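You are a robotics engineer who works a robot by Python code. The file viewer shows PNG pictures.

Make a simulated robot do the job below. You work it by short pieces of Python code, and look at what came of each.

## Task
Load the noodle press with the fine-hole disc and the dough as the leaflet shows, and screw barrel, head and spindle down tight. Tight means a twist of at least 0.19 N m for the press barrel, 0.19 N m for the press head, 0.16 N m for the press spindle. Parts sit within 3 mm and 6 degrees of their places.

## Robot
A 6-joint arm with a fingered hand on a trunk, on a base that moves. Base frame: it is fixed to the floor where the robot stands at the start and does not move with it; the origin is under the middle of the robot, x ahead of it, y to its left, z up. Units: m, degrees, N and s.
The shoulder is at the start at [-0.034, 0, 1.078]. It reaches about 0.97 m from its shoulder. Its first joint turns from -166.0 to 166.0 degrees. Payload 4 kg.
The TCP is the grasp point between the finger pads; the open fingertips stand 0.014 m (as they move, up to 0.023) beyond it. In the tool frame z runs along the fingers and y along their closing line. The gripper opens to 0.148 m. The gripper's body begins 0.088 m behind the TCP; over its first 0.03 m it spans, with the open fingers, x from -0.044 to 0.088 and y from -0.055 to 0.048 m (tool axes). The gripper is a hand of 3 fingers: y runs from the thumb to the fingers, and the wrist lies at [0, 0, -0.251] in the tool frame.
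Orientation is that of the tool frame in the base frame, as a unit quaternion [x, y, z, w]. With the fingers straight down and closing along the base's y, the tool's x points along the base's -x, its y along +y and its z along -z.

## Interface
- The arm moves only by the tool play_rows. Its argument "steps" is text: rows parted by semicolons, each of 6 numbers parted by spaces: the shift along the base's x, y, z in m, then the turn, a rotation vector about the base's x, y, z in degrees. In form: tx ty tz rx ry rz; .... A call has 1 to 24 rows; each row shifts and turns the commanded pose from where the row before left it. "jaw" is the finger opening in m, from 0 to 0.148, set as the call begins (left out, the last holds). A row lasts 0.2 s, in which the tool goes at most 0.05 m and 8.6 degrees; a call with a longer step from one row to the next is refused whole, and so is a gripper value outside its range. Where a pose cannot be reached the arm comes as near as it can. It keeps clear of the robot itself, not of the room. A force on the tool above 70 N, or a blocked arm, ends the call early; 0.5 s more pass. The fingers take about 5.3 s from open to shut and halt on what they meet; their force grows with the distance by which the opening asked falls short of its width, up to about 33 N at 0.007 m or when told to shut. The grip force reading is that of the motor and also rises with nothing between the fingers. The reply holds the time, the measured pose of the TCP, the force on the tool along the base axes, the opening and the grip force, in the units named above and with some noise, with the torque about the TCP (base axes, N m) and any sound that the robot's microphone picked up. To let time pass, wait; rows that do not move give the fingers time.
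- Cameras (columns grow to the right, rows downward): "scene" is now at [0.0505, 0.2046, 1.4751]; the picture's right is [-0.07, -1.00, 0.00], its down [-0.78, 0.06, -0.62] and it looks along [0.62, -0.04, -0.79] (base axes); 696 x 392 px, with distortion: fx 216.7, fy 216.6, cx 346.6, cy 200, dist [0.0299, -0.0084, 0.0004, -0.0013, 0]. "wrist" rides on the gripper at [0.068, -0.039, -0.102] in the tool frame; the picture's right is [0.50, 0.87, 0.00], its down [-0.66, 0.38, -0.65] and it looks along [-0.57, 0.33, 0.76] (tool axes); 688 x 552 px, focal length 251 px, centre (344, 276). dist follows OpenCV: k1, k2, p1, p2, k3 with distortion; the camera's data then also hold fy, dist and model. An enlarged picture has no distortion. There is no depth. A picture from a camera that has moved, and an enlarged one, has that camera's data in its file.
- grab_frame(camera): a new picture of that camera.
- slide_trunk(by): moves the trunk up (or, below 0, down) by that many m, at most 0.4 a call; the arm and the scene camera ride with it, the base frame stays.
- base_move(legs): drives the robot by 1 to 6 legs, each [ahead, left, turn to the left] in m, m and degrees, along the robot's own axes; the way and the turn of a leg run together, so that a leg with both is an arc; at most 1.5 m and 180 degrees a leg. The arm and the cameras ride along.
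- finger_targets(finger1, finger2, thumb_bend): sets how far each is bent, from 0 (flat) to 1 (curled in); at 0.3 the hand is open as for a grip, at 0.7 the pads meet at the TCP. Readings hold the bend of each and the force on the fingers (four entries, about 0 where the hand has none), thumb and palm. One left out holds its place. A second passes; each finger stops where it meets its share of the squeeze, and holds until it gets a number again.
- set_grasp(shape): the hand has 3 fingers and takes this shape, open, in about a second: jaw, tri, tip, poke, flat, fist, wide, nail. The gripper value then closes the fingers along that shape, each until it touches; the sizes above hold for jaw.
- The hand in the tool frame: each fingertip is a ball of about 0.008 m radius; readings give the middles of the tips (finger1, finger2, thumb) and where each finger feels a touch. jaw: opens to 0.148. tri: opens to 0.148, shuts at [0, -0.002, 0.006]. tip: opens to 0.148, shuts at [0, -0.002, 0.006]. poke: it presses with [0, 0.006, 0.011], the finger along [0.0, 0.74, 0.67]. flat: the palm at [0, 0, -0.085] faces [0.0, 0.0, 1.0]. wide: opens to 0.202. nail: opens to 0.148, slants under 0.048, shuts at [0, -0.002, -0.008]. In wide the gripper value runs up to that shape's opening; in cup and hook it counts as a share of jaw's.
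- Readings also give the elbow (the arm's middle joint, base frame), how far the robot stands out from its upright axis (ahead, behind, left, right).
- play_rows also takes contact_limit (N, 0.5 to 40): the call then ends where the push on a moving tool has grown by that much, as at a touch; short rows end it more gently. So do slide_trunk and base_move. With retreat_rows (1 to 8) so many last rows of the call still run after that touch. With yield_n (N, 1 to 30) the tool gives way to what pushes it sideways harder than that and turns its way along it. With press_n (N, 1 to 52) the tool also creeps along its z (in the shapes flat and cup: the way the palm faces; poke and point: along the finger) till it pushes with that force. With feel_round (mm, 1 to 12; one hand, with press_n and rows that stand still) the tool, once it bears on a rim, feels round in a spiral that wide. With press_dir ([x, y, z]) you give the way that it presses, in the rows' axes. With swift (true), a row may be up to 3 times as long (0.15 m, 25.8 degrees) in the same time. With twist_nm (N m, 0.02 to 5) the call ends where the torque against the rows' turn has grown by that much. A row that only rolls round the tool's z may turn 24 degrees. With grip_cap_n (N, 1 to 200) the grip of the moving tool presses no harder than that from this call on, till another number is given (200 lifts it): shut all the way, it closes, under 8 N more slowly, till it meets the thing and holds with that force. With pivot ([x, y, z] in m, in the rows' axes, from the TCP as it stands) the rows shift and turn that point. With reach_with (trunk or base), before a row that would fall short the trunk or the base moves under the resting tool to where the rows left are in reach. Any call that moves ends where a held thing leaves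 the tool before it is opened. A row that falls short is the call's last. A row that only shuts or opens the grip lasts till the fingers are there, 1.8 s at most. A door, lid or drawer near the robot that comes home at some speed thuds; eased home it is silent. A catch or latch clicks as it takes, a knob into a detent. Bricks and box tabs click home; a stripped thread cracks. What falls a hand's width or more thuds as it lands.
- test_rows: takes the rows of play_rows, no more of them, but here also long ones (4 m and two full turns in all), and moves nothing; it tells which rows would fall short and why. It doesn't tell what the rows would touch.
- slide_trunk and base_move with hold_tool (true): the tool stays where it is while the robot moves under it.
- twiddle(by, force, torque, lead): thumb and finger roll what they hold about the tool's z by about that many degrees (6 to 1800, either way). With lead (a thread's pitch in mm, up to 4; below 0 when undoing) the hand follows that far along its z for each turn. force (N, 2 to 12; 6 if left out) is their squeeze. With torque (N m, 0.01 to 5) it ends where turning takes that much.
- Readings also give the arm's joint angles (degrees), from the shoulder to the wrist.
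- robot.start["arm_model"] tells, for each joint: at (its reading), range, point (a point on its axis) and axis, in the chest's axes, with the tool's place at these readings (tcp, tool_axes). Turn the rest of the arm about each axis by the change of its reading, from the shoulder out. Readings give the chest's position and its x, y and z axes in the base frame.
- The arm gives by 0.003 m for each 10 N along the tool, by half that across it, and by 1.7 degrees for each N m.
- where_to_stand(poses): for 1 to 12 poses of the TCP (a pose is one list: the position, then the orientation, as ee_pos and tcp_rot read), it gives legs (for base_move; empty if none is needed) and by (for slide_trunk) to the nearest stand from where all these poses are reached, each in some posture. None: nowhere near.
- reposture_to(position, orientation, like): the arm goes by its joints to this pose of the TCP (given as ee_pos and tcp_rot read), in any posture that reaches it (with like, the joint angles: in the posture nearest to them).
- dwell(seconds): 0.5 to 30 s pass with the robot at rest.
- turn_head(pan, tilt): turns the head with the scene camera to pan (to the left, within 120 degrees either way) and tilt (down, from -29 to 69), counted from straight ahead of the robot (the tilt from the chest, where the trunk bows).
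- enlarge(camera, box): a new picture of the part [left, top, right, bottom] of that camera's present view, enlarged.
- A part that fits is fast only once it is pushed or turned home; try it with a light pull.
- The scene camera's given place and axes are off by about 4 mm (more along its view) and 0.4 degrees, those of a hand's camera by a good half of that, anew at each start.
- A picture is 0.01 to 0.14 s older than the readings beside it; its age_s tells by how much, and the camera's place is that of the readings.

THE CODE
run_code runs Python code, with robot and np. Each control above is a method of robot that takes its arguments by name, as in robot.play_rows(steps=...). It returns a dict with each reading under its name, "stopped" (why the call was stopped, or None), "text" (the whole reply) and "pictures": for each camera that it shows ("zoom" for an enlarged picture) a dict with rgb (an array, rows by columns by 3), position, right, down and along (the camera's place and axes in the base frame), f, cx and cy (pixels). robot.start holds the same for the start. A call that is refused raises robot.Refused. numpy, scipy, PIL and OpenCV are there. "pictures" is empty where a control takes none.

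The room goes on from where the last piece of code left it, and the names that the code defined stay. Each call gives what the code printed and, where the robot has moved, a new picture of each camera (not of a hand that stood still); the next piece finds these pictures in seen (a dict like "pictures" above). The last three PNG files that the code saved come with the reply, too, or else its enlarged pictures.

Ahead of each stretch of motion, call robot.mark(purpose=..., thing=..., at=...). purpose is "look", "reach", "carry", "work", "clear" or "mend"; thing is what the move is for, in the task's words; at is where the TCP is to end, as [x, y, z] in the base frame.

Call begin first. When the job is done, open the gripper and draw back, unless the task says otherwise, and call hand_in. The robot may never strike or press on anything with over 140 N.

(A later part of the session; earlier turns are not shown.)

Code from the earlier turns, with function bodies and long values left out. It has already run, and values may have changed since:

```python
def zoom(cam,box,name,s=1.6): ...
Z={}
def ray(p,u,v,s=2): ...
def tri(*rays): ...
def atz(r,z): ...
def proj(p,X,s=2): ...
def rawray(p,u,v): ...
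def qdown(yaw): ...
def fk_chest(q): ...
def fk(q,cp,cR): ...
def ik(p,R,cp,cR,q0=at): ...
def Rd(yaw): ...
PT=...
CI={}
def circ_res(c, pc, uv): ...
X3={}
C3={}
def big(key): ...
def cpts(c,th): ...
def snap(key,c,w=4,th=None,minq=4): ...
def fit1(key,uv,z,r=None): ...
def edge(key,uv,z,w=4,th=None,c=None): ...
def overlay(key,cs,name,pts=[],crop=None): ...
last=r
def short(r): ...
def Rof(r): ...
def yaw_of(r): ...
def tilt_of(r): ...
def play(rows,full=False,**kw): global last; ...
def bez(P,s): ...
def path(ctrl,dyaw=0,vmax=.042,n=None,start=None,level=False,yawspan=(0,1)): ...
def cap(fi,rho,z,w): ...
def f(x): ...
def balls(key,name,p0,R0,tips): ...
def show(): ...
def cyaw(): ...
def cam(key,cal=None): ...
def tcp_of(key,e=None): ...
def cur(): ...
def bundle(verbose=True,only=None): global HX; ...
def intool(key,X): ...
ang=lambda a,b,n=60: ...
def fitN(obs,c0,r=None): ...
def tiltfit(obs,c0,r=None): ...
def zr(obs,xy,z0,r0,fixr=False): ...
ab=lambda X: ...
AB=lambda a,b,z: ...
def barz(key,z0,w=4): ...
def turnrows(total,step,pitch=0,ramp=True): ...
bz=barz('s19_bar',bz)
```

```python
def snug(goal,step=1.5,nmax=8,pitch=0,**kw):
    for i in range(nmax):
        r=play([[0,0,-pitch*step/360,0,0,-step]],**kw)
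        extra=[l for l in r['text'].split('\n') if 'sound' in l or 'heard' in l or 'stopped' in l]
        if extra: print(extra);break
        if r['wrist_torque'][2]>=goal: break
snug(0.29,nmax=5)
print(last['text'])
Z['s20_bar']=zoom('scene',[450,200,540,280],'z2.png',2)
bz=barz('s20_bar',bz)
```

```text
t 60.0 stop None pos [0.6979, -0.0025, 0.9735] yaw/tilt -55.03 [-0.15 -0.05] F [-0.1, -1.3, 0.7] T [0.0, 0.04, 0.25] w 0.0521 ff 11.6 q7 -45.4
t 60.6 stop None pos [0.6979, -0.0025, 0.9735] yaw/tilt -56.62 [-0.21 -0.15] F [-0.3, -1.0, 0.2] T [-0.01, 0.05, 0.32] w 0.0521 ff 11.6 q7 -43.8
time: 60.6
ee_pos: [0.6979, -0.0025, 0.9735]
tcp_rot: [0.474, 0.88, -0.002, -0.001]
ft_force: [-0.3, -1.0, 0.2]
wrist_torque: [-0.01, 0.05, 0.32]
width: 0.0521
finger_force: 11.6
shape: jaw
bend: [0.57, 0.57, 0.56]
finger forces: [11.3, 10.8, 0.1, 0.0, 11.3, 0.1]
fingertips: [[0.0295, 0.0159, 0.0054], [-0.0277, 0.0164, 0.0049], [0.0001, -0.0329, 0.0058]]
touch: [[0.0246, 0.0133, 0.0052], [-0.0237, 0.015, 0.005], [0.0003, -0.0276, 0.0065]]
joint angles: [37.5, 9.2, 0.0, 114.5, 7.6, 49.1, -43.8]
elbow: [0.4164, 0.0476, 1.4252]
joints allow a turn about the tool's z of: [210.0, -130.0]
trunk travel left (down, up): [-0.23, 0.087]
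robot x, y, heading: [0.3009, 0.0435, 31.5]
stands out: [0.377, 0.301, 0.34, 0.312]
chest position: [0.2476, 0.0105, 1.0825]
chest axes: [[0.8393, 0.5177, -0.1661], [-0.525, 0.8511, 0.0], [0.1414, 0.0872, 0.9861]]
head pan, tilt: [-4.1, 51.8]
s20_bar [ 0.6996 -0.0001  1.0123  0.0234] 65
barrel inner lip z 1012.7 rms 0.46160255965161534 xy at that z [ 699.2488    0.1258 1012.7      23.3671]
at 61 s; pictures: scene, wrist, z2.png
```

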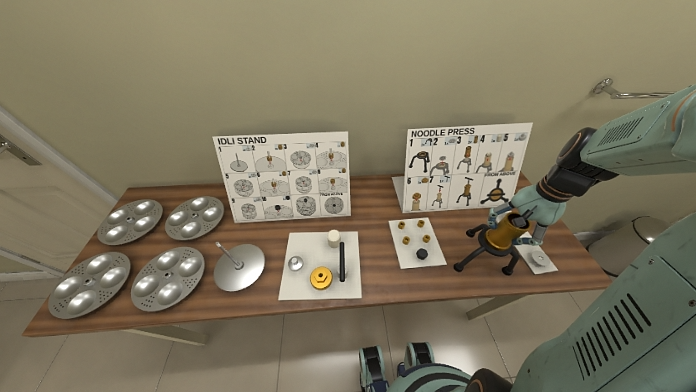

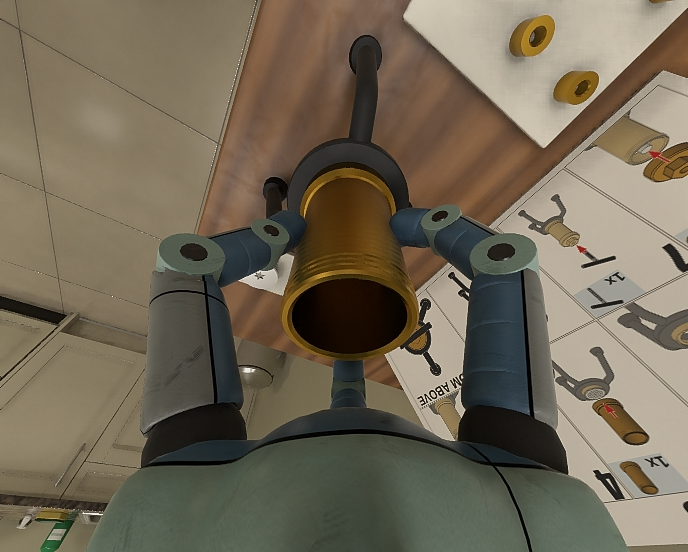

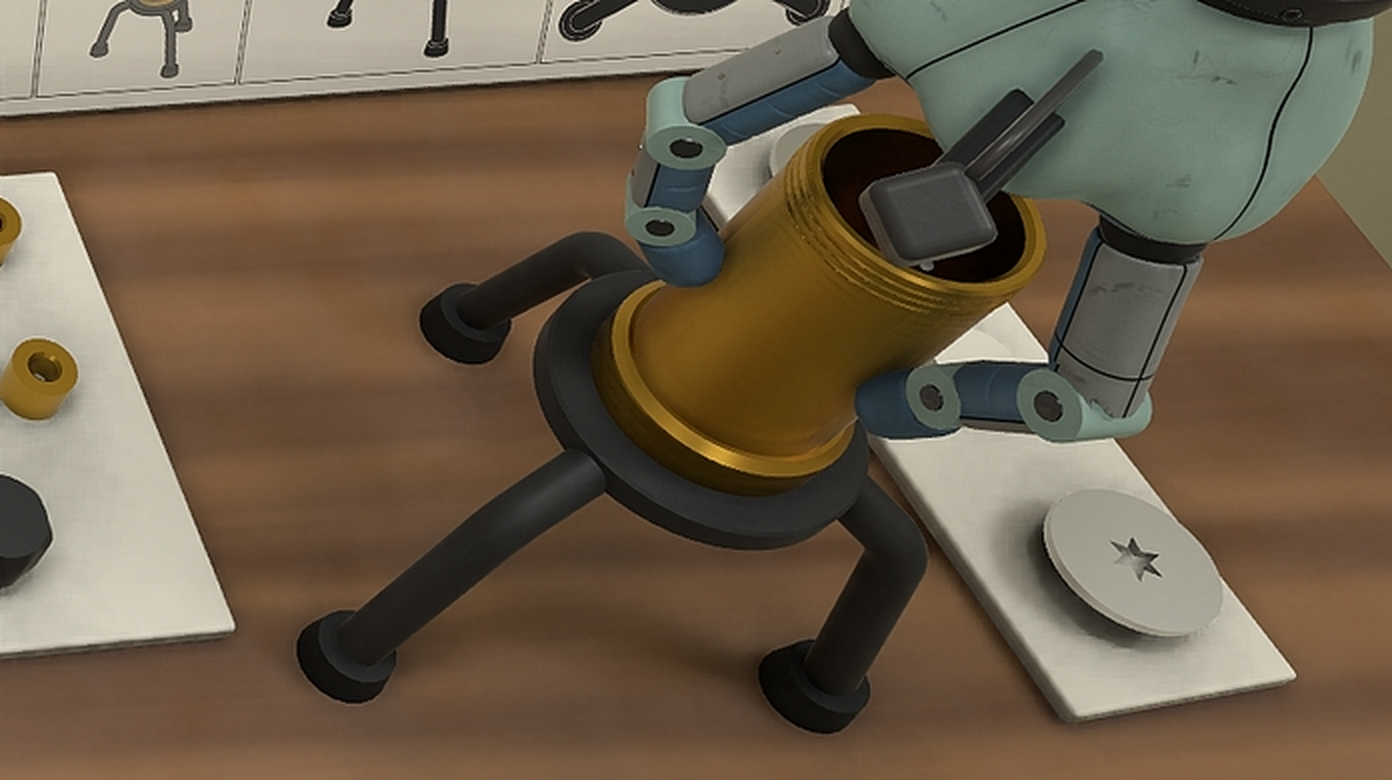

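```python
Z['s20_parts']=zoom('scene',[283,225,355,293],'z1.png',2)
PT['ptop'].append(('w6_sp',740,736));PT['htop'].append(('w6_sp',857,511));PT['m4'].append(('w6_sp',1208,461))
PT['sp2'].append(('w6_bar',806,441));PT['leafi'].append(('w6_bar',528,482))
CI['hhole']=[edge('s_parts',[(716,540),(742,518),(764,537),(738,560)],.84,3),edge('s2_parts',[(680,513),(701,492),(721,513),(700,534)],.84,3),edge('w6_sp',[(818,521),(868,493),(897,502),(845,529)],.84,3)]
C3['hhole']=np.r_[X3['htop'],.0066]
CI['hold']=[edge('w6_sp',[(596,492),(700,420),(800,433),(620,511),(640,443)],.846,3),edge('s2_parts',[(852,465),(870,420),(954,462),(865,497),(940,497)],.846,3,th=np.r_[ang(70,170),ang(250,350)])]
C3['hold']=np.array([.443,.364,.846,.016])
CI['dough']=[edge('s_parts',[(634,150),(710,95),(754,130),(685,189)],.862,3),edge('s2_parts',[(770,138),(822,91),(873,135),(820,183)],.862,3)]
C3['dough']=np.r_[X3['dtop'],.017]
bundle(only=['ptop','htop','dtop','m1','m2','m3','m4','hhole','hold','dough','hex1','hex2','seat_out'])
Dg=C3['dough']
print('dough shoulder',zr([('s_parts',[(623,165),(685,208),(769,135)]),('s2_parts',[(760,150),(820,198),(885,145)])],Dg[:2],.858,.021))
H=C3['hhole']
print('head top',zr([('s2_parts',[(608,535),(706,436),(804,530),(700,632)]),('w6_sp',[(850,353),(979,385)])],H[:2],.825,.031))
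print('head chamfer',zr([('s2_parts',[(603,540),(700,639)]),('w6_sp',[(850,338),(780,355)])],H[:2],.822,.033))
print('head bottom',zr([('s2_parts',[(705,653)]),('w6_sp',[(820,279),(720,298)]),('s_parts',[(755,700)])],H[:2],.807,.033))
Pt=X3['ptop']
print('piston stem',zr([('s2_parts',[(429,376),(480,372),(455,349),(455,398)]),('w6_sp',[(698,745),(782,727),(740,718),(735,755)])],Pt[:2],.842,.008))
print('piston stem foot',zr([('s2_parts',[(463,418)]),('w6_sp',[(680,645)]),('s_parts',[(410,611)])],Pt[:2],.822,.008))
print('piston bottom',zr([('s2_parts',[(468,478)]),('w6_sp',[(680,559),(560,599)]),('s_parts',[(415,681)])],Pt[:2],.807,.022))
a1=tri(ray(cam('s2_parts'),899,213),ray(cam('w6_sp'),612,880),ray(cam('s_parts'),808,132));a2=tri(ray(cam('s2_parts'),902,566),ray(cam('s_parts'),965,410))
print(a1,a2,(a1[0]+a2[0])/2,np.linalg.norm(a1[0]-a2[0]))
for n,X in [('dough',Dg),('piston',Pt),('head',H),('holder',C3['hold']),('h1',a1[0]),('h2',a2[0])]: print(n,ab(X))
```

```text
s_parts [0.4009 0.4137 0.84   0.0065] 90
s2_parts [0.4008 0.4136 0.84   0.0064] 90
w6_sp [0.4014 0.4136 0.84   0.0064] 90
w6_sp [0.4405 0.3699 0.846  0.0162] 75
s2_parts [0.4439 0.3645 0.846  0.016 ] 86
s_parts [0.5245 0.4383 0.862  0.0176] 76
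s2_parts [0.5242 0.4381 0.862  0.0174] 87
scene [0.2437 0.3042 0.2821] [-0.1218  1.4813  2.1735] sd [0.7468 1.4246 1.6691]
wrist [ 0.1946  0.0153 -0.0725] [-1.8367 -1.0932 -2.0633] tool [ 0.9655 -2.6783 -0.8486] sd [0.0578 0.0614 0.0655] [0.276  1.3161 1.5147]
ptop [0.4031 0.5086 0.8408] [0.5 1.2 0.6 1.5]
htop [0.4009 0.4136 0.84  ] [0.2 0.3 0. ]
dtop [0.5247 0.4381 0.8612] [1.  1.2]
m1 [0.4878 0.5981 0.8042] [0.3 0.4]
m2 [0.6002 0.3871 0.8054] [0.9 1.3 0.2]
m3 [0.4079 0.283  0.8062] [0.3 0.3]
m4 [0.2948 0.4925 0.8063] [0.6 1.  1. ]
hex1 [0.3832 0.4135 0.8383] [0.8 0.9]
hex2 [0.3916 0.3971 0.8388] [0.5 0.6]
seat_out [699.17   0.06 919.04  27.48] [0.4 0.2 0.2 0.4 0.3 0.4 0.4 0.3 0.3]
hhole [400.88 413.63 839.98   6.44] [0.2 0.2 0.2]
hold [443.05 363.96 848.96  16.  ] [0.3 0.4]
dough [523.92 437.94 862.59  17.47] [0.4 0.3]
hand [ 60.639  -42.1445   8.6008  53.3174  -9.0149   8.0238] [0.3 0.3 0.4 0.3 0.2 0.3]
dough shoulder (array([858.4,  21.4]), array([ 0.4, -0.5, -1. ,  0.6,  1.5, -0.8]))
head top (array([823.7,  31.2]), array([ 1.1,  0.3, -1.6, -0.5,  0.5,  0.2]))
head chamfer (array([821.7,  32.7]), array([ 0.3, -0.3, -0.5,  0.6]))
head bottom (array([807.1,  32.8]), array([-0.1,  0.5, -0.4, -0. ]))
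piston stem (array([840.6,   8.3]), array([-0.4,  0.5, -1. , -0.2,  1.5,  1.1, -3.1, -2.4]))
piston stem foot (array([821.4,   7.4]), array([ 0.3,  0. , -0.3]))
piston bottom (array([808.8,  22.8]), array([-0.2, -0.8,  0.6,  0.3]))
(array([0.4902, 0.3892, 0.9078]), [np.float64(0.0003325041796048576), np.float64(0.0002282001411752589), np.float64(0.0005414780263647414)]) (array([0.3961, 0.3384, 0.9078]), [np.float64(2.219181864554572e-05), np.float64(2.219181864556053e-05)]) [0.4431 0.3638 0.9078] 0.10691246652153562
dough [0.6759 0.0973 0.8626]
piston [0.6102 0.2209 0.8408]
head [0.5584 0.1413 0.84  ]
holder [0.5682 0.0768 0.849 ]
h1 [0.6216 0.0735 0.9078]
h2 [0.5148 0.0798 0.9078]
at 61 s; pictures: z1.png
```

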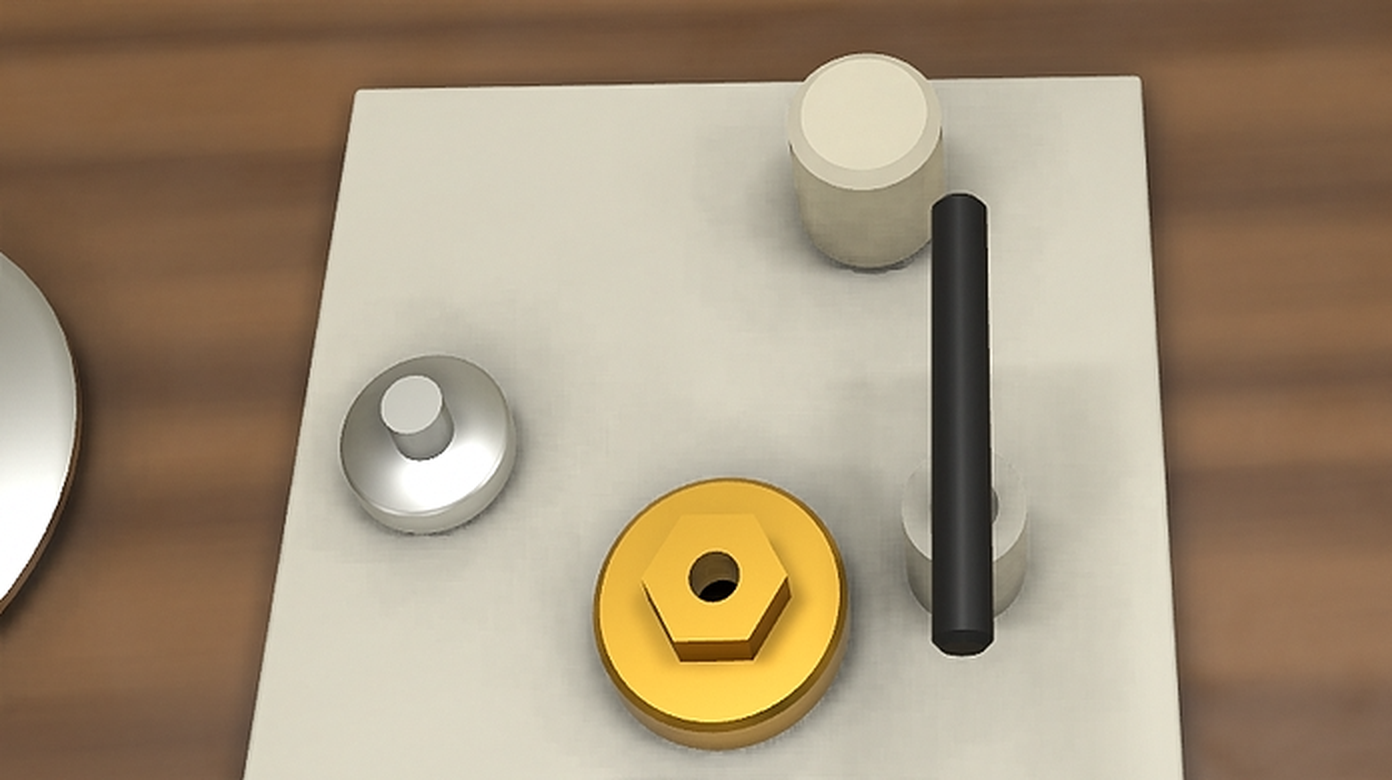

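```python
robot.mark(purpose="clear",thing="press barrel",at=[0.699,0.0,1.04])
play([[0]*6],jaw=0.068)
p=np.array([.6992,0,.975])
def chain(p,pts):
    # straight lift, Bezier, straight descent as one polyline
    return None
def path2(start,segs,dyaw=0,vmax=.042,yawspan=(0,1),ease=3):
    C=[np.array(start,float)]
    for sg in segs:
        P=[C[-1]]+[np.array(q,float) for q in sg];C+=[bez(P,s) for s in np.linspace(0,1,200)[1:]]
    C=np.array(C);L=np.r_[0,np.cumsum(np.linalg.norm(np.diff(C,axis=0),axis=1))]+np.arange(len(C))*1e-12
    for m in range(2,25):
        w=np.minimum(1,np.minimum(np.arange(m)+1,m-np.arange(m))/ease);s=np.r_[0,np.cumsum(w)]/w.sum()
        Q=np.stack([np.interp(s*L[-1],L,C[:,k]) for k in range(3)],1)
        y=dyaw*np.clip((s-yawspan[0])/(yawspan[1]-yawspan[0]),0,1)
        rows=np.c_[np.diff(Q,axis=0),np.zeros((m,2)),np.diff(y)]
        if np.linalg.norm(rows[:,:3],axis=1).max()<=vmax and abs(rows[:,5]).max()<=8.3: break
    return rows
up=lambda X,z:np.array([X[0],X[1],z])
rows=path2(p,[[up(p,1.04)],[up(p,1.12),up(Dg,1.08),up(Dg,.94)],[up(Dg,.915)]],dyaw=-98+56.6,yawspan=(.15,.8),ease=4)
for q in np.cumsum(rows,0): print(ab(q[:3]+p),q[5])
robot.mark(purpose="reach",thing="dough",at=[Dg[0],Dg[1],0.86])
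play(rows);show()
Z['w21_d']=zoom('wrist',[265,130,430,300],'z1.png',2)
overlay('w21_d',[Dg],'z1.png')
Z['s21_d']=zoom('scene',[280,190,380,290],'z2.png',2)
```

```text
t 61.6 stop None pos [0.6979, -0.0025, 0.9735] yaw/tilt -56.97 [-0.11 -0.2 ] F [0.6, -0.6, -0.3] T [0.0, 0.0, 0.0] w 0.0683 ff 0.0 q7 -43.4
[ 0.5949 -0.3674  0.9855] 0.0
[ 0.5949 -0.3674  1.0065] 0.0
[ 0.5949 -0.3674  1.038 ] 0.0
[ 0.5994 -0.3416  1.067 ] -1.061538461538461
[ 0.6064 -0.3015  1.0769] -5.307692307692308
[ 0.6136 -0.2603  1.0804] -9.553846153846154
[ 0.6208 -0.2189  1.0804] -13.799999999999999
[ 0.628  -0.1776  1.0777] -18.046153846153842
[ 0.6351 -0.1365  1.0727] -22.29230769230769
[ 0.6422 -0.0958  1.0655] -26.538461538461537
[ 0.6493 -0.0555  1.0559] -30.78461538461538
[ 0.6561 -0.016   1.0434] -35.030769230769224
[0.6628 0.0222 1.0272] -39.276923076923076
[0.669  0.0576 1.0057] -41.4
[0.674  0.0864 0.9758] -41.4
[0.6758 0.097  0.9465] -41.4
[0.6759 0.0973 0.9255] -41.4
[0.6759 0.0973 0.915 ] -41.4
t 65.6 stop None pos [0.5253, 0.4373, 0.9137] yaw/tilt -98.44 [-0.1  -0.24] F [0.9, -0.1, -0.2] T [-0.02, 0.01, 0.01] w 0.0677 ff 0.1 q7 72.3
tcp [523.79 438.28 915.47] yaw -98.33 tilt [-0.08 -0.24]
at 66 s; pictures: scene, wrist, z1.png, z2.png
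```

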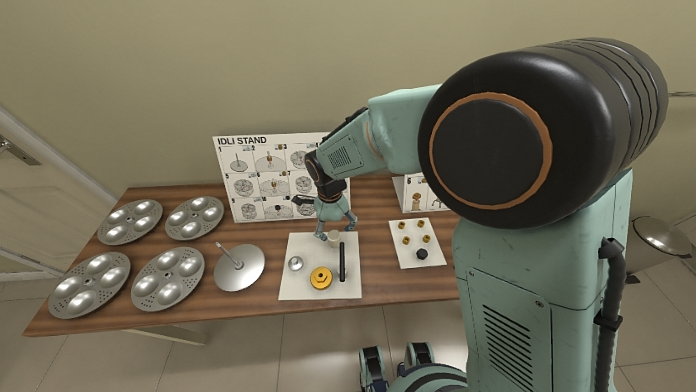

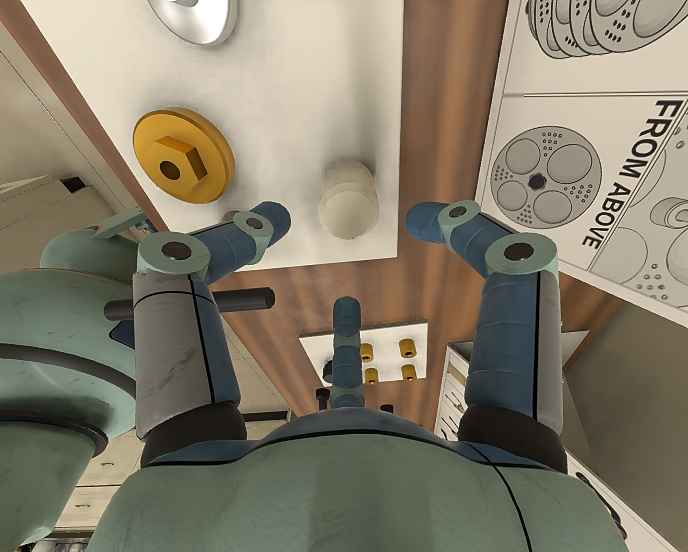

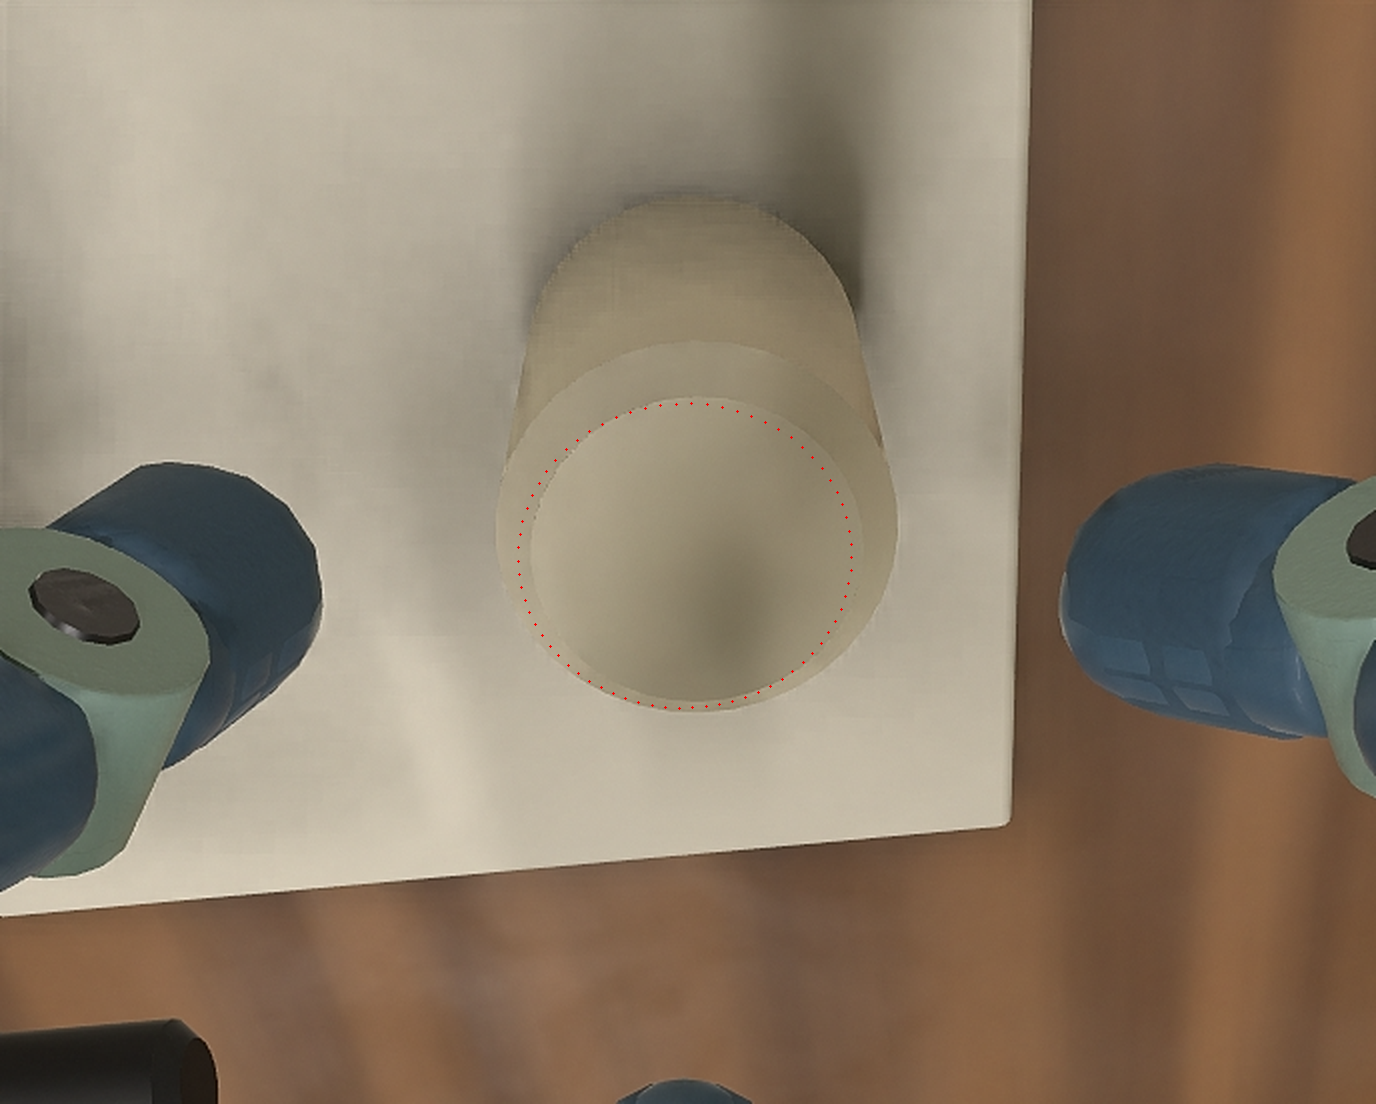

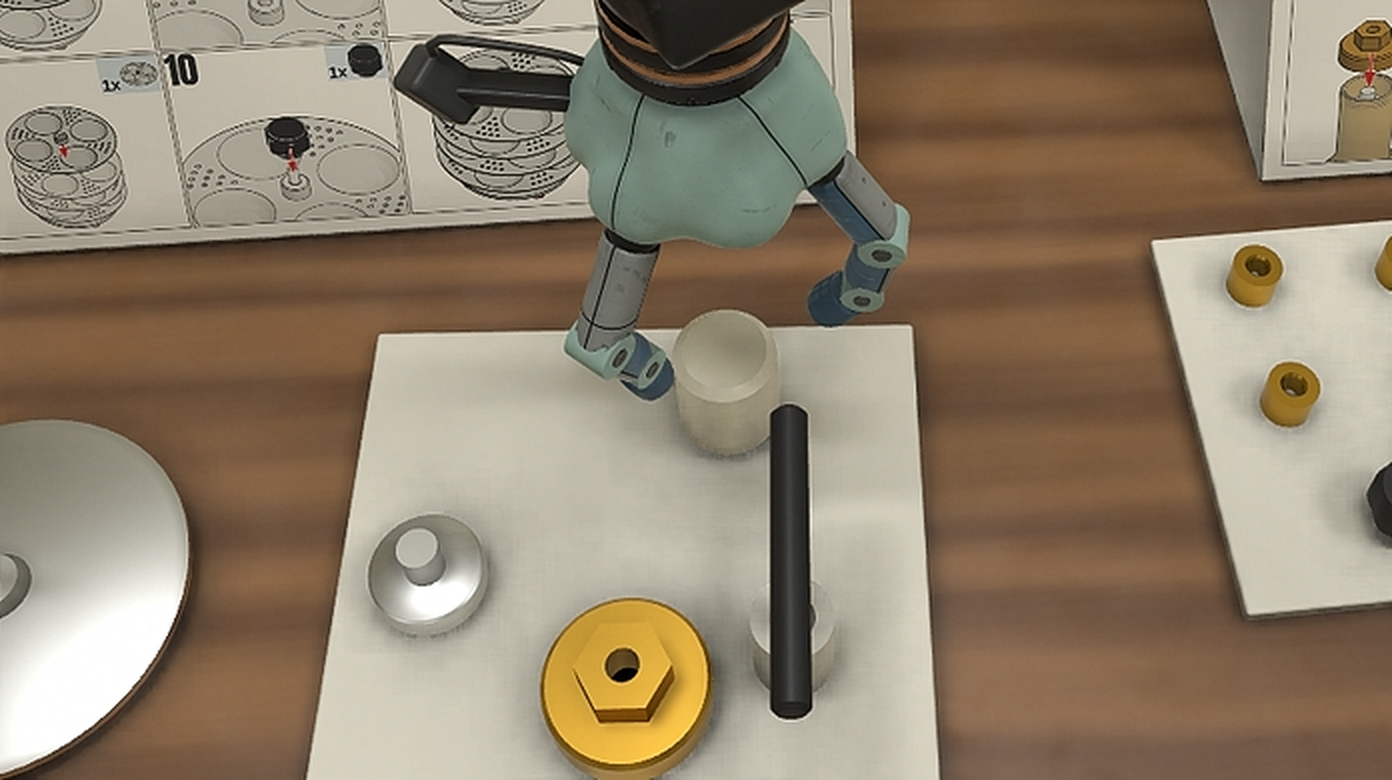

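```python
Z['w21_h']=zoom('wrist',[110,0,290,215],'z1.png',2)
CI['dough'].append(edge('w21_d',[(531,555),(697,397),(863,550),(697,702)],.8625,4))
PT['m2'].append(('w21_d',1010,825))
bundle(only=['w21','dough'])
CI['hhole'].append(edge('w21_h',None,.84,6,c=C3['hhole']))
bundle(only=['w21','dough','hhole'])
Dg=C3['dough'].copy();p=tcp_of('w21_d')[0];print(p,Dg[:3]-p)
print('shoulder',zr([('w21_d',[(497,530),(697,341),(898,525),(697,712)])],Dg[:2],.858,.021))
overlay('w21_h',[C3['hhole'],np.r_[X3['ptop'][:2],.8214,.0225]],'z1.png')
```

```text
w21_d [0.5248 0.4391 0.8625 0.0174] 68
scene [0.2723 0.322  0.2732] [-0.4204  1.7682  2.1961] sd [0.7225 1.4074 1.6535]
wrist [ 0.2013 -0.0185 -0.0841] [-1.7923 -1.0261 -2.0488] tool [ 0.9356 -2.6097 -0.8814] sd [0.057  0.0586 0.0641] [0.269  1.3126 1.5102]
w21 [ 0.0315 -0.0898 -0.0173] [-0.4174  0.2309  0.2963]
dough [524.3  438.28 861.9   17.42] [0.6 0.3 0.5]
hand [ 60.6099 -42.1343   8.5438  53.2843  -9.0134   7.9732] [0.4 0.4 0.5 0.5 0.2 0.5]
w21_h [0.4009 0.4138 0.84   0.0065] 90
scene [0.2688 0.3177 0.277 ] [-0.3805  1.7103  2.1675] sd [0.7151 1.3993 1.65  ]
wrist [ 0.2004 -0.013  -0.0766] [-1.8026 -1.0397 -2.038 ] tool [ 0.9331 -2.6203 -0.8643] sd [0.0562 0.0566 0.062 ] [0.268  1.3114 1.5089]
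w21 [ 0.0312 -0.0863 -0.0025] [-0.3969  0.1642  0.3986]
hhole [400.97 413.79 839.82   6.46] [0.2 0.2 0.2 0.2]
dough [524.33 438.32 861.85  17.41] [0.6 0.3 0.5]
hand [ 60.6091 -42.1234   8.5422  53.2859  -9.0014   7.973 ] [0.4 0.4 0.5 0.4 0.2 0.5]
[0.5234 0.4378 0.9152] [ 0.001   0.0006 -0.0534]
shoulder (array([857.8,  21.4]), array([ 1. , -0.2, -0.6, -0.2]))
at 66 s; pictures: z1.png
```

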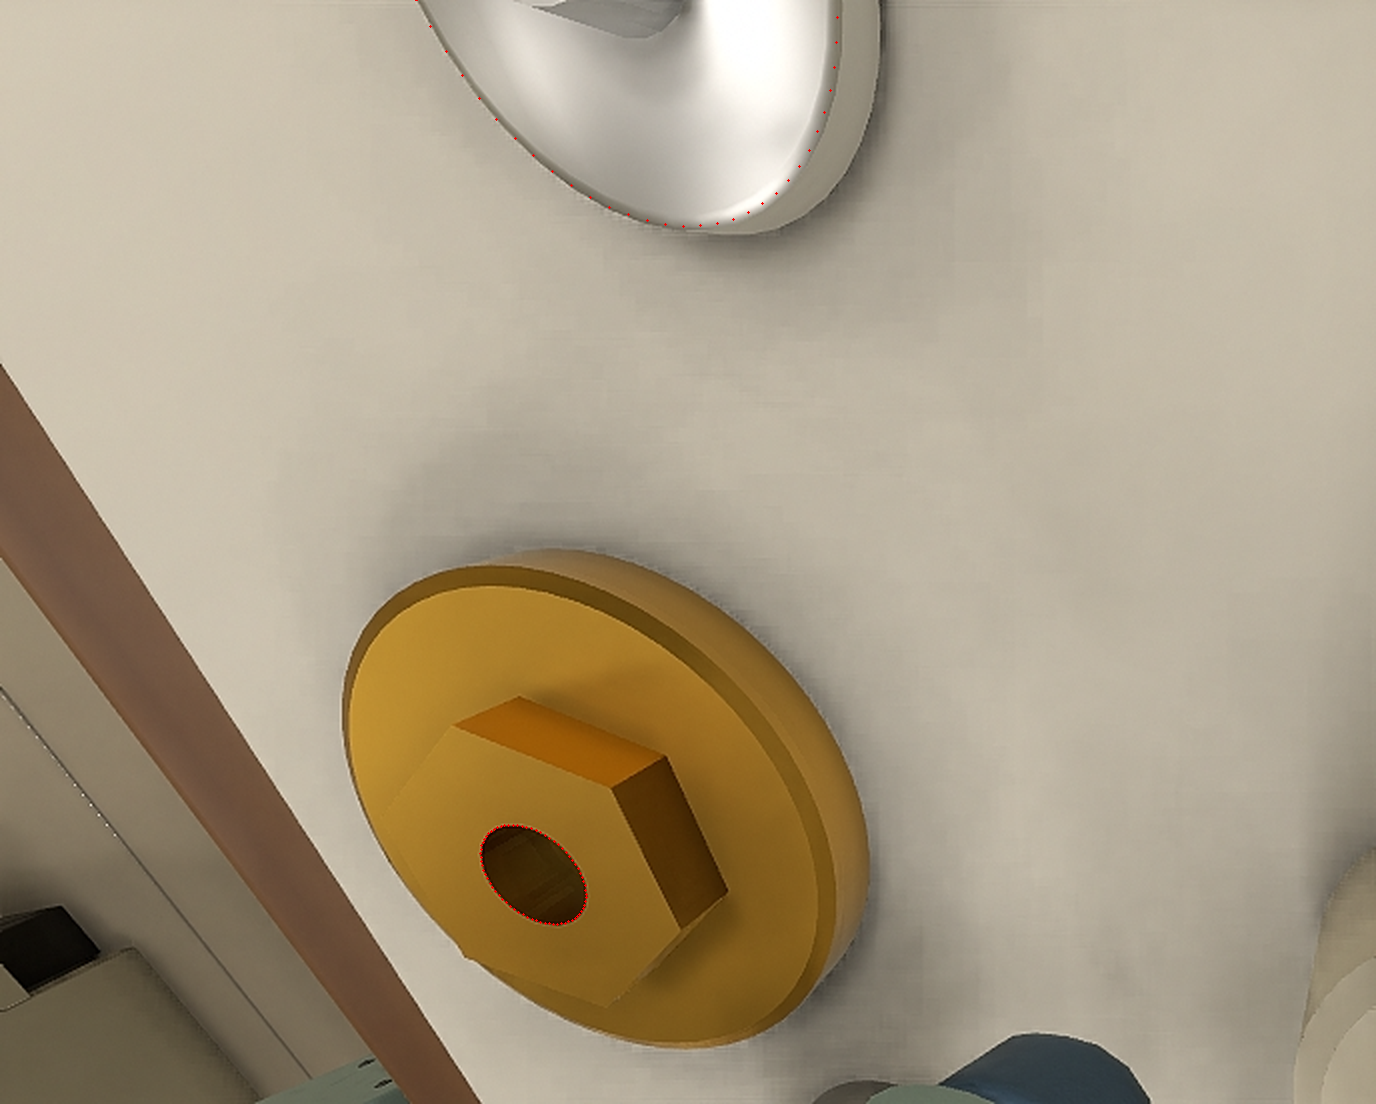

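```python
play(path([up(Dg,.895),up(Dg,.860)],start=p,vmax=.018),jaw=0.055)
play([[0]*6]*3,jaw=0.034,grip_cap_n=5,full=True)
Z['w22_d']=zoom('wrist',[265,150,430,320],'z1.png',2)
overlay('w22_d',[Dg],'z1.png')
```

```text
t 67.1 stop None pos [0.5263, 0.4388, 0.8584] yaw/tilt -98.44 [-0.1  -0.24] F [-0.2, -0.4, -0.2] T [0.04, -0.01, -0.03] w 0.0543 ff 0.0 q7 72.7
time: 68.5
ee_pos: [0.5262, 0.4388, 0.8585]
tcp_rot: [0.757, 0.653, -0.002, 0.0]
ft_force: [0.9, 0.2, -0.3]
mean force: [0.1, -0.03, 0.03]
wrist_torque: [0.01, 0.01, 0.0]
width: 0.0372
finger_force: 5.0
shape: jaw
bend: [0.59, 0.6, 0.6]
finger forces: [4.3, 4.7, 0.1, 0.0, 4.5, 0.0]
fingertips: [[0.0251, 0.0139, 0.0054], [-0.0229, 0.0143, 0.0055], [-0.0001, -0.0262, 0.0059]]
touch: [[0.0197, 0.0121, 0.006], [-0.018, 0.0114, 0.0057], [0.0003, -0.0203, 0.0061]]
joint angles: [-27.2, 26.5, 0.0, 107.9, -7.2, 37.4, 72.7]
elbow: [0.4166, 0.2258, 1.364]
joints allow a turn about the tool's z of: [100.0, -240.0]
trunk travel left (down, up): [-0.23, 0.087]
robot x, y, heading: [0.3009, 0.0435, 31.5]
stands out: [0.466, 0.301, 0.34, 0.26]
chest position: [0.2476, 0.0106, 1.0825]
chest axes: [[0.8393, 0.5177, -0.1661], [-0.525, 0.8511, 0.0], [0.1414, 0.0872, 0.9861]]
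head pan, tilt: [-4.1, 51.8]
at 69 s; pictures: scene, wrist, z1.png
```

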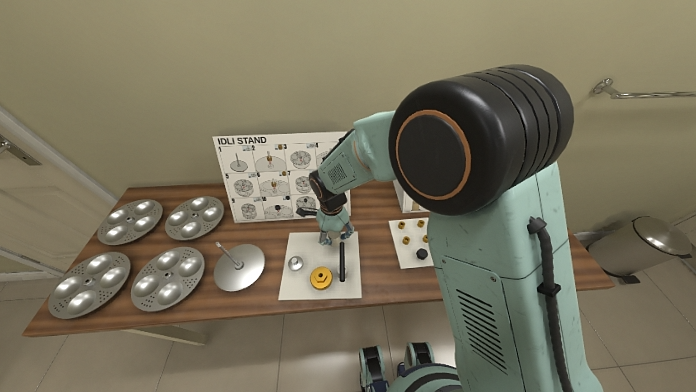

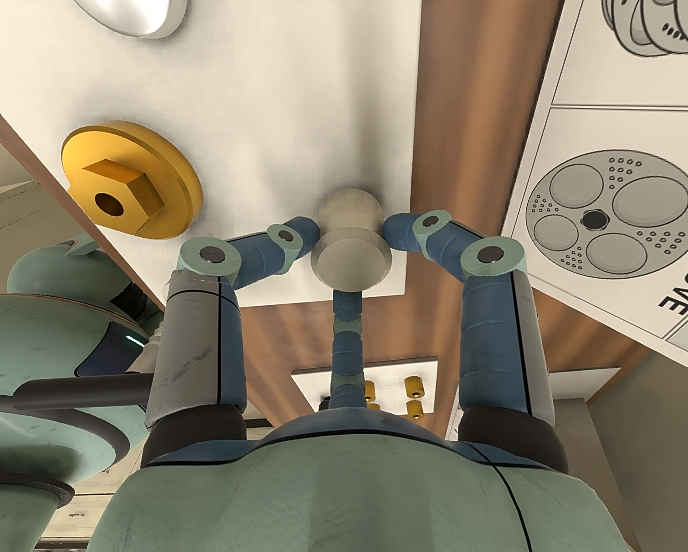

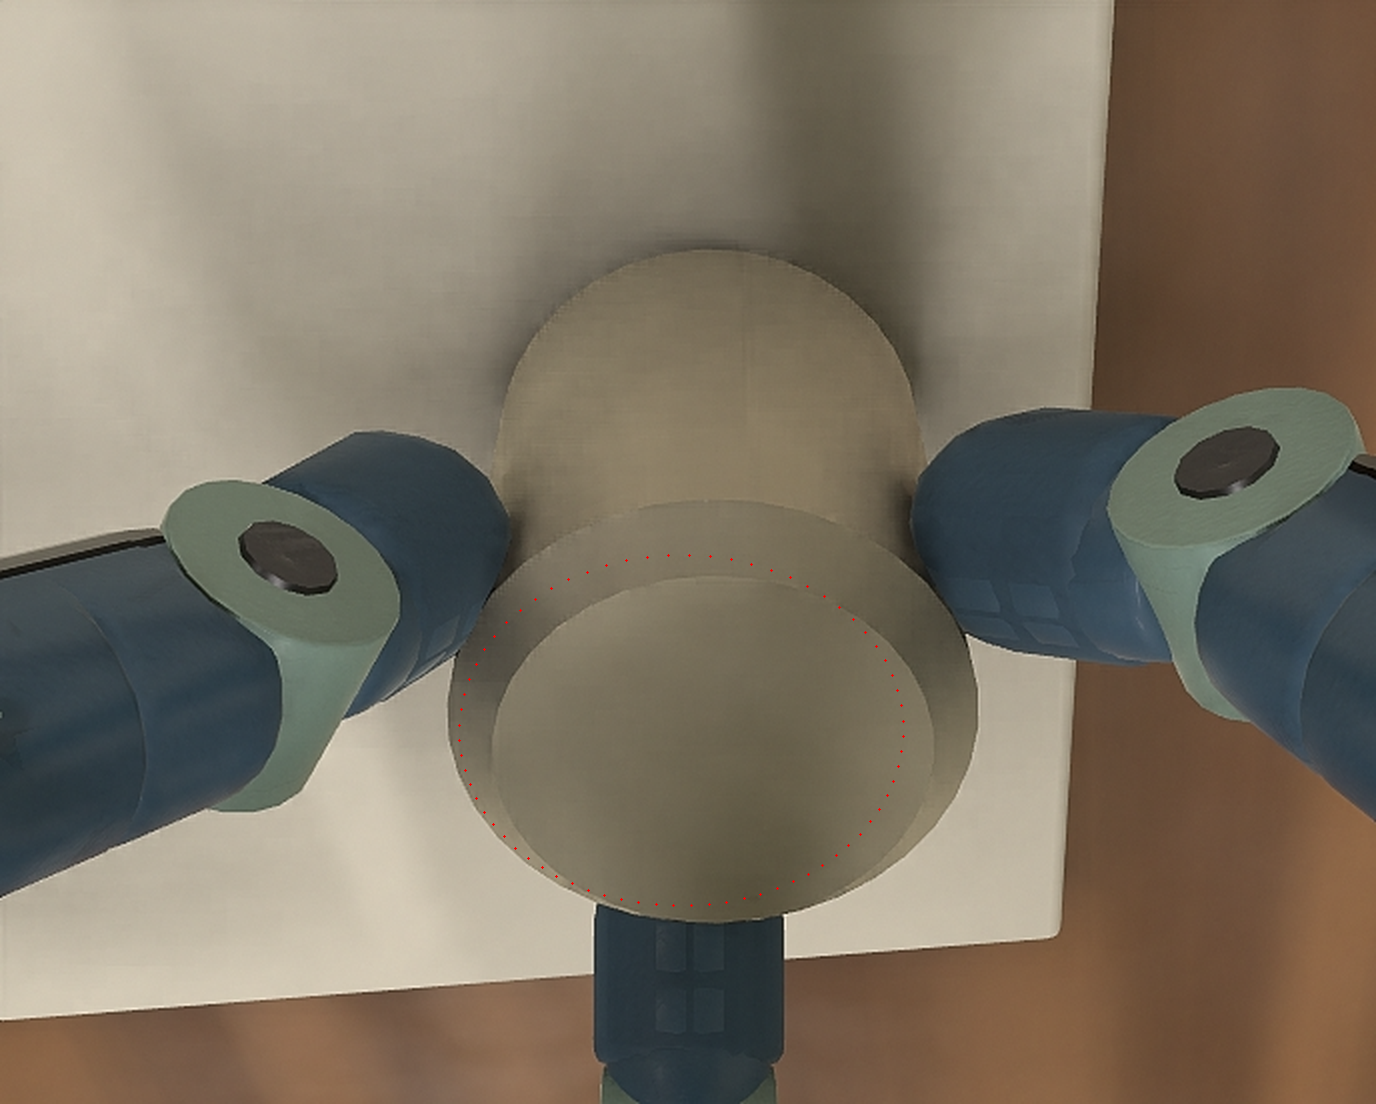

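```python
p=up(Dg,.860);AX=C3['seat_out'][:2].copy()
LIP=np.r_[AX,1.0127,.02342]
rows=path2(p,[[up(p,.95)],[up(p,1.13),up(AX,1.20),up(AX,1.095)]],dyaw=20,yawspan=(.25,.85),ease=4,vmax=.038)
for q in np.cumsum(rows,0): print(ab(q[:3]+p),q[5])
robot.mark(purpose="carry",thing="dough",at=[AX[0],AX[1],1.03])
play(rows);show()
Z['w23_d']=zoom('wrist',[265,135,430,305],'z1.png',2)
overlay('w23_d',[LIP],'z1.png')
Z['s23_d']=zoom('scene',[490,180,590,245],'z2.png',2)
overlay('s23_d',[LIP],'z2.png')
```

```text
[0.6764 0.0974 0.8692] 0.0
[0.6764 0.0974 0.8877] 0.0
[0.6764 0.0974 0.9155] 0.0
[0.6764 0.0974 0.9524] 0.0
[0.6751 0.09   0.9884] 0.0
[0.6719 0.0716 1.0202] 0.0
[0.6675 0.0463 1.0467] 1.851851851851853
[0.6623 0.017  1.0686] 3.7037037037037033
[ 0.6568 -0.0147  1.0868] 5.555555555555557
[ 0.651  -0.0479  1.102 ] 7.4074074074074066
[ 0.645  -0.0821  1.1146] 9.25925925925926
[ 0.6389 -0.1171  1.1249] 11.111111111111114
[ 0.6326 -0.1526  1.1332] 12.962962962962962
[ 0.6263 -0.1885  1.1393] 14.814814814814813
[ 0.62   -0.2247  1.1431] 16.666666666666668
[ 0.6136 -0.2611  1.1441] 18.51851851851852
[ 0.6072 -0.2974  1.1416] 20.0
[ 0.601  -0.3328  1.1332] 20.0
[ 0.5969 -0.3563  1.1195] 20.0
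[ 0.5952 -0.3661  1.1041] 20.0
[ 0.595  -0.3673  1.095 ] 20.0
t 73.1 stop None pos [0.6998, -0.0011, 1.0939] yaw/tilt -78.72 [ 0.34 -0.13] F [0.2, -0.5, -0.9] T [0.02, -0.03, 0.01] w 0.0368 ff 5.6 q7 -21.0
tcp [ 700.43    0.88 1093.27] yaw -78.65 tilt [ 0.29 -0.11]
at 73 s; pictures: scene, wrist, z1.png, z2.png
```

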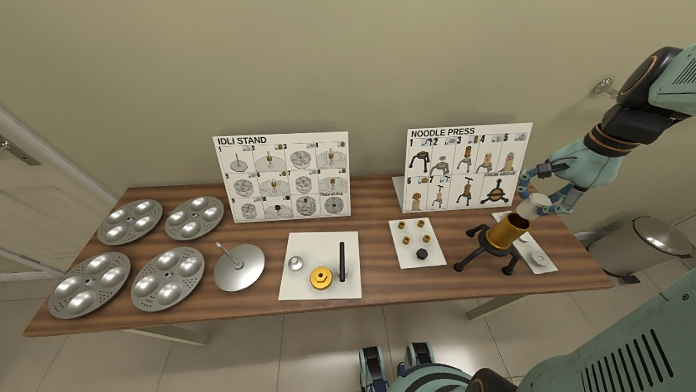

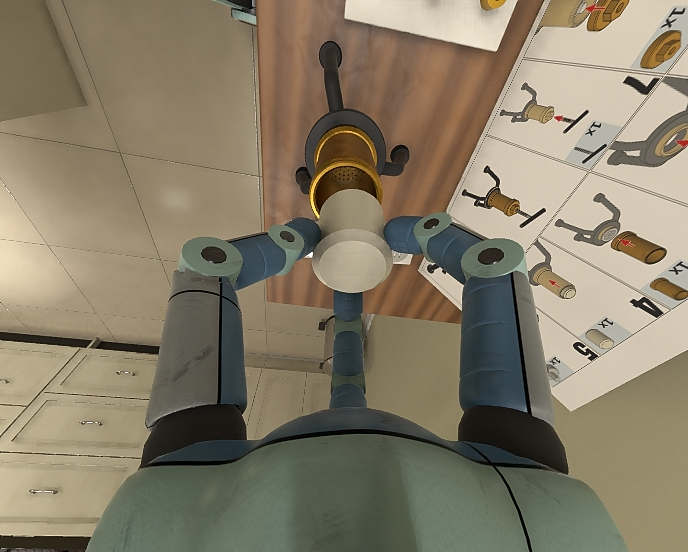

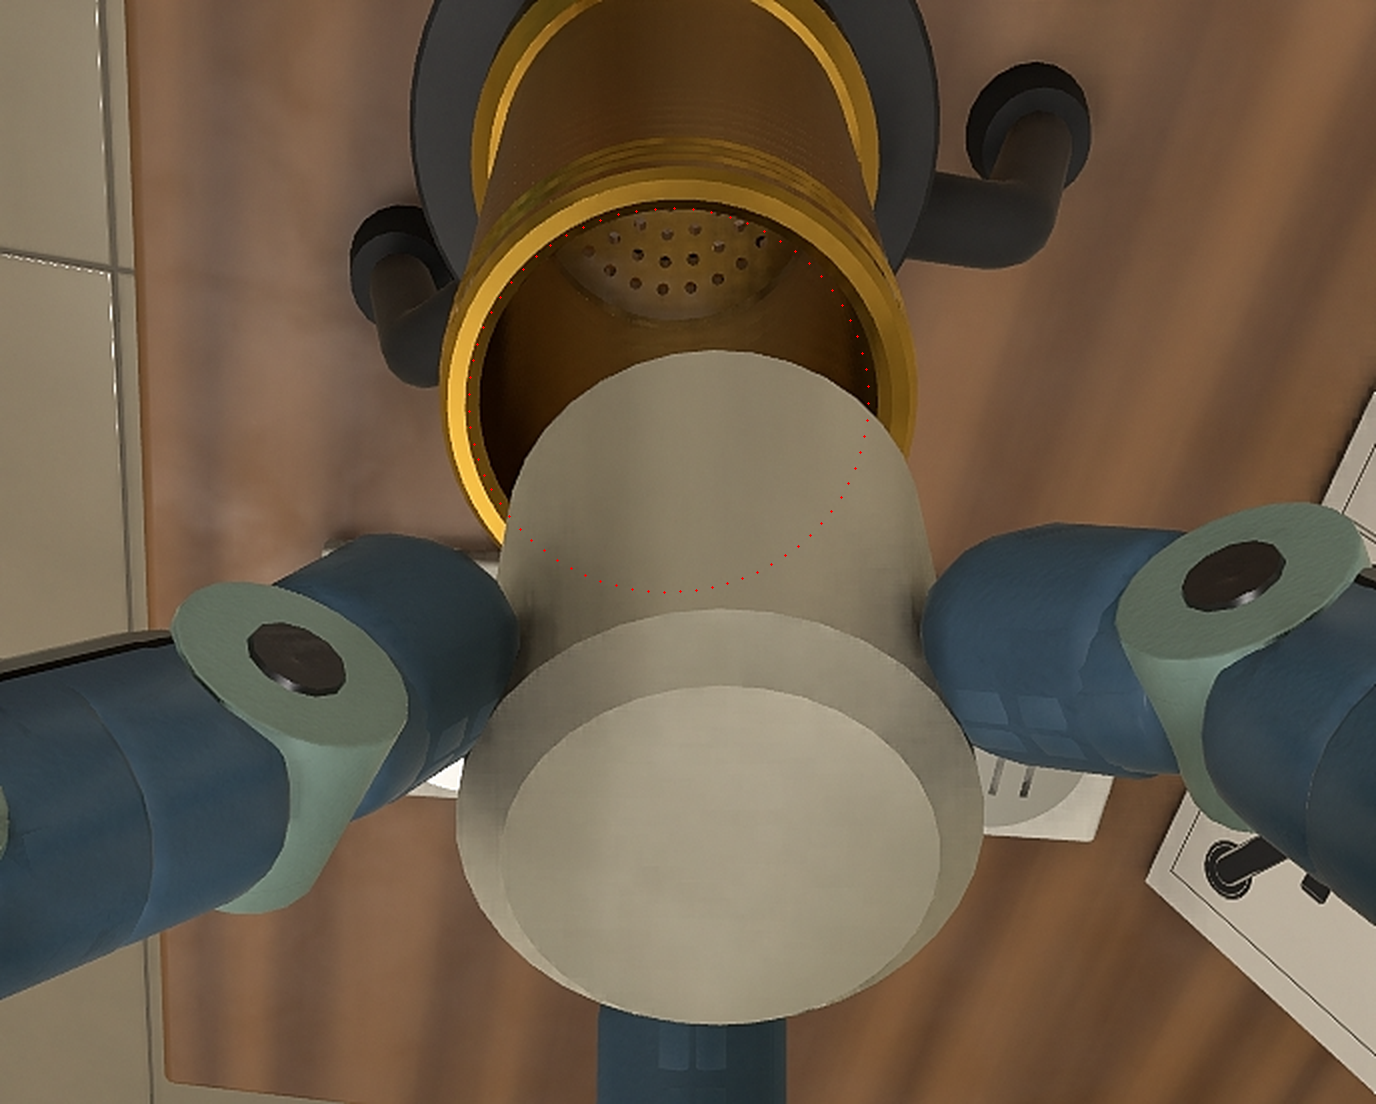

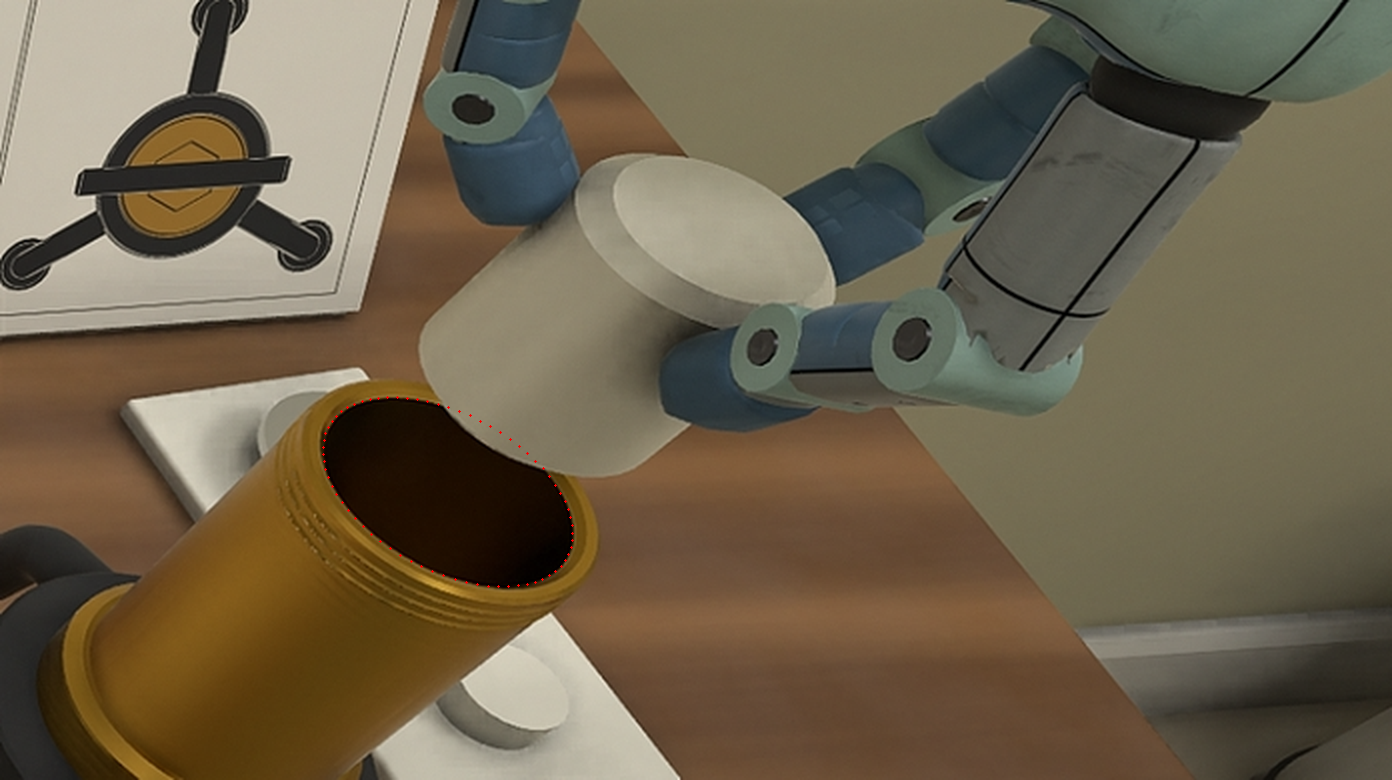

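```python
CI['lip']=[edge('w23_d',[(481,390),(680,209),(877,385),(540,259),(820,262)],1.0127,3,th=ang(131-95,131+95)),edge('s23_d',None,1.0127,3,c=LIP,th=ang(20,280))]
C3['lip']=LIP.copy()
CI['colF']=[edge('w23_d',[(471,150),(879,150),(500,45),(850,45)],.9222,3,th=np.r_[ang(131-100,131-45,30),ang(131+45,131+100,30)]),edge('s20_bar',None,.9222,3,c=np.r_[AX,.9222,.0325],th=ang(152-80,152+80))]
C3['colF']=np.r_[AX,.9222,.0325]
CI['d23']=[edge('w23_d',[(501,860),(722,686),(941,850),(720,1025)],1.096,4),edge('s23_d',[(613,195),(665,156),(834,280),(700,283)],1.096,3,th=ang(-60,200))]
C3['d23']=np.r_[AX,1.096,.0174]
CI['db23']=[edge('w23_d',[(522,462),(718,350),(905,462),(600,385),(840,387)],1.044,3,th=ang(131-65,131+65)),edge('s23_d',[(419,350),(455,414),(520,461),(600,476)],1.044,3,th=ang(152-80,152+80))]
C3['db23']=np.r_[AX,1.044,.0214]
for k in ['col13','top13']: CI.pop(k,None)
bundle(only=['w23','lip','colF','d23','db23','seat_out'])
print(tcp_of('w23_d'))
```

```text
w23_d [0.7    0.0009 1.0127 0.0233] 51
s23_d [0.6994 0.     1.0127 0.0234] 51
w23_d [0.7001 0.0009 0.9222 0.0324] 59
s20_bar [0.6994 0.0001 0.9222 0.0325] 59
w23_d [0.7027 0.0019 1.096  0.0173] 63
s23_d [0.7022 0.0008 1.096  0.0176] 36
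w23_d [0.7034 0.0021 1.044  0.0216] 60
s23_d [0.7029 0.0014 1.044  0.0213] 46
scene [0.2592 0.3231 0.2704] [-0.4316  1.6548  2.3009] sd [0.7169 1.4138 1.649 ]
wrist [ 0.2115 -0.012  -0.0772] [-1.8748 -0.9684 -2.1071] tool [ 0.8894 -2.6784 -0.9632] sd [0.0542 0.056  0.0617] [0.2671 1.3134 1.5133]
w23 [ 0.005  -0.0201  0.0059] [-0.8269  0.268  -0.4226]
seat_out [699.28   0.14 919.03  27.49] [0.4 0.2 0.2 0.4 0.3 0.4 0.4 0.3 0.2]
lip [ 699.42    0.11 1012.52   23.41] [0.3 0.3]
colF [699.45   0.24 922.09  32.51] [0.3 0.2]
d23 [ 702.54    0.76 1095.51   17.48] [0.7 0.6]
db23 [ 702.59    1.62 1044.41   21.48] [0.4 0.7]
hand [ 60.5781 -42.1369   8.5062  53.2531  -9.0067   7.9379] [0.4 0.4 0.5 0.6 0.3 0.6]
(array([0.6997, 0.0004, 1.0938]), array([[-0.1965,  0.9805,  0.0048],
       [ 0.9805,  0.1965, -0.0019],
       [-0.0028,  0.0044, -1.    ]]))
at 73 s; pictures: none, as the robot has not moved
```

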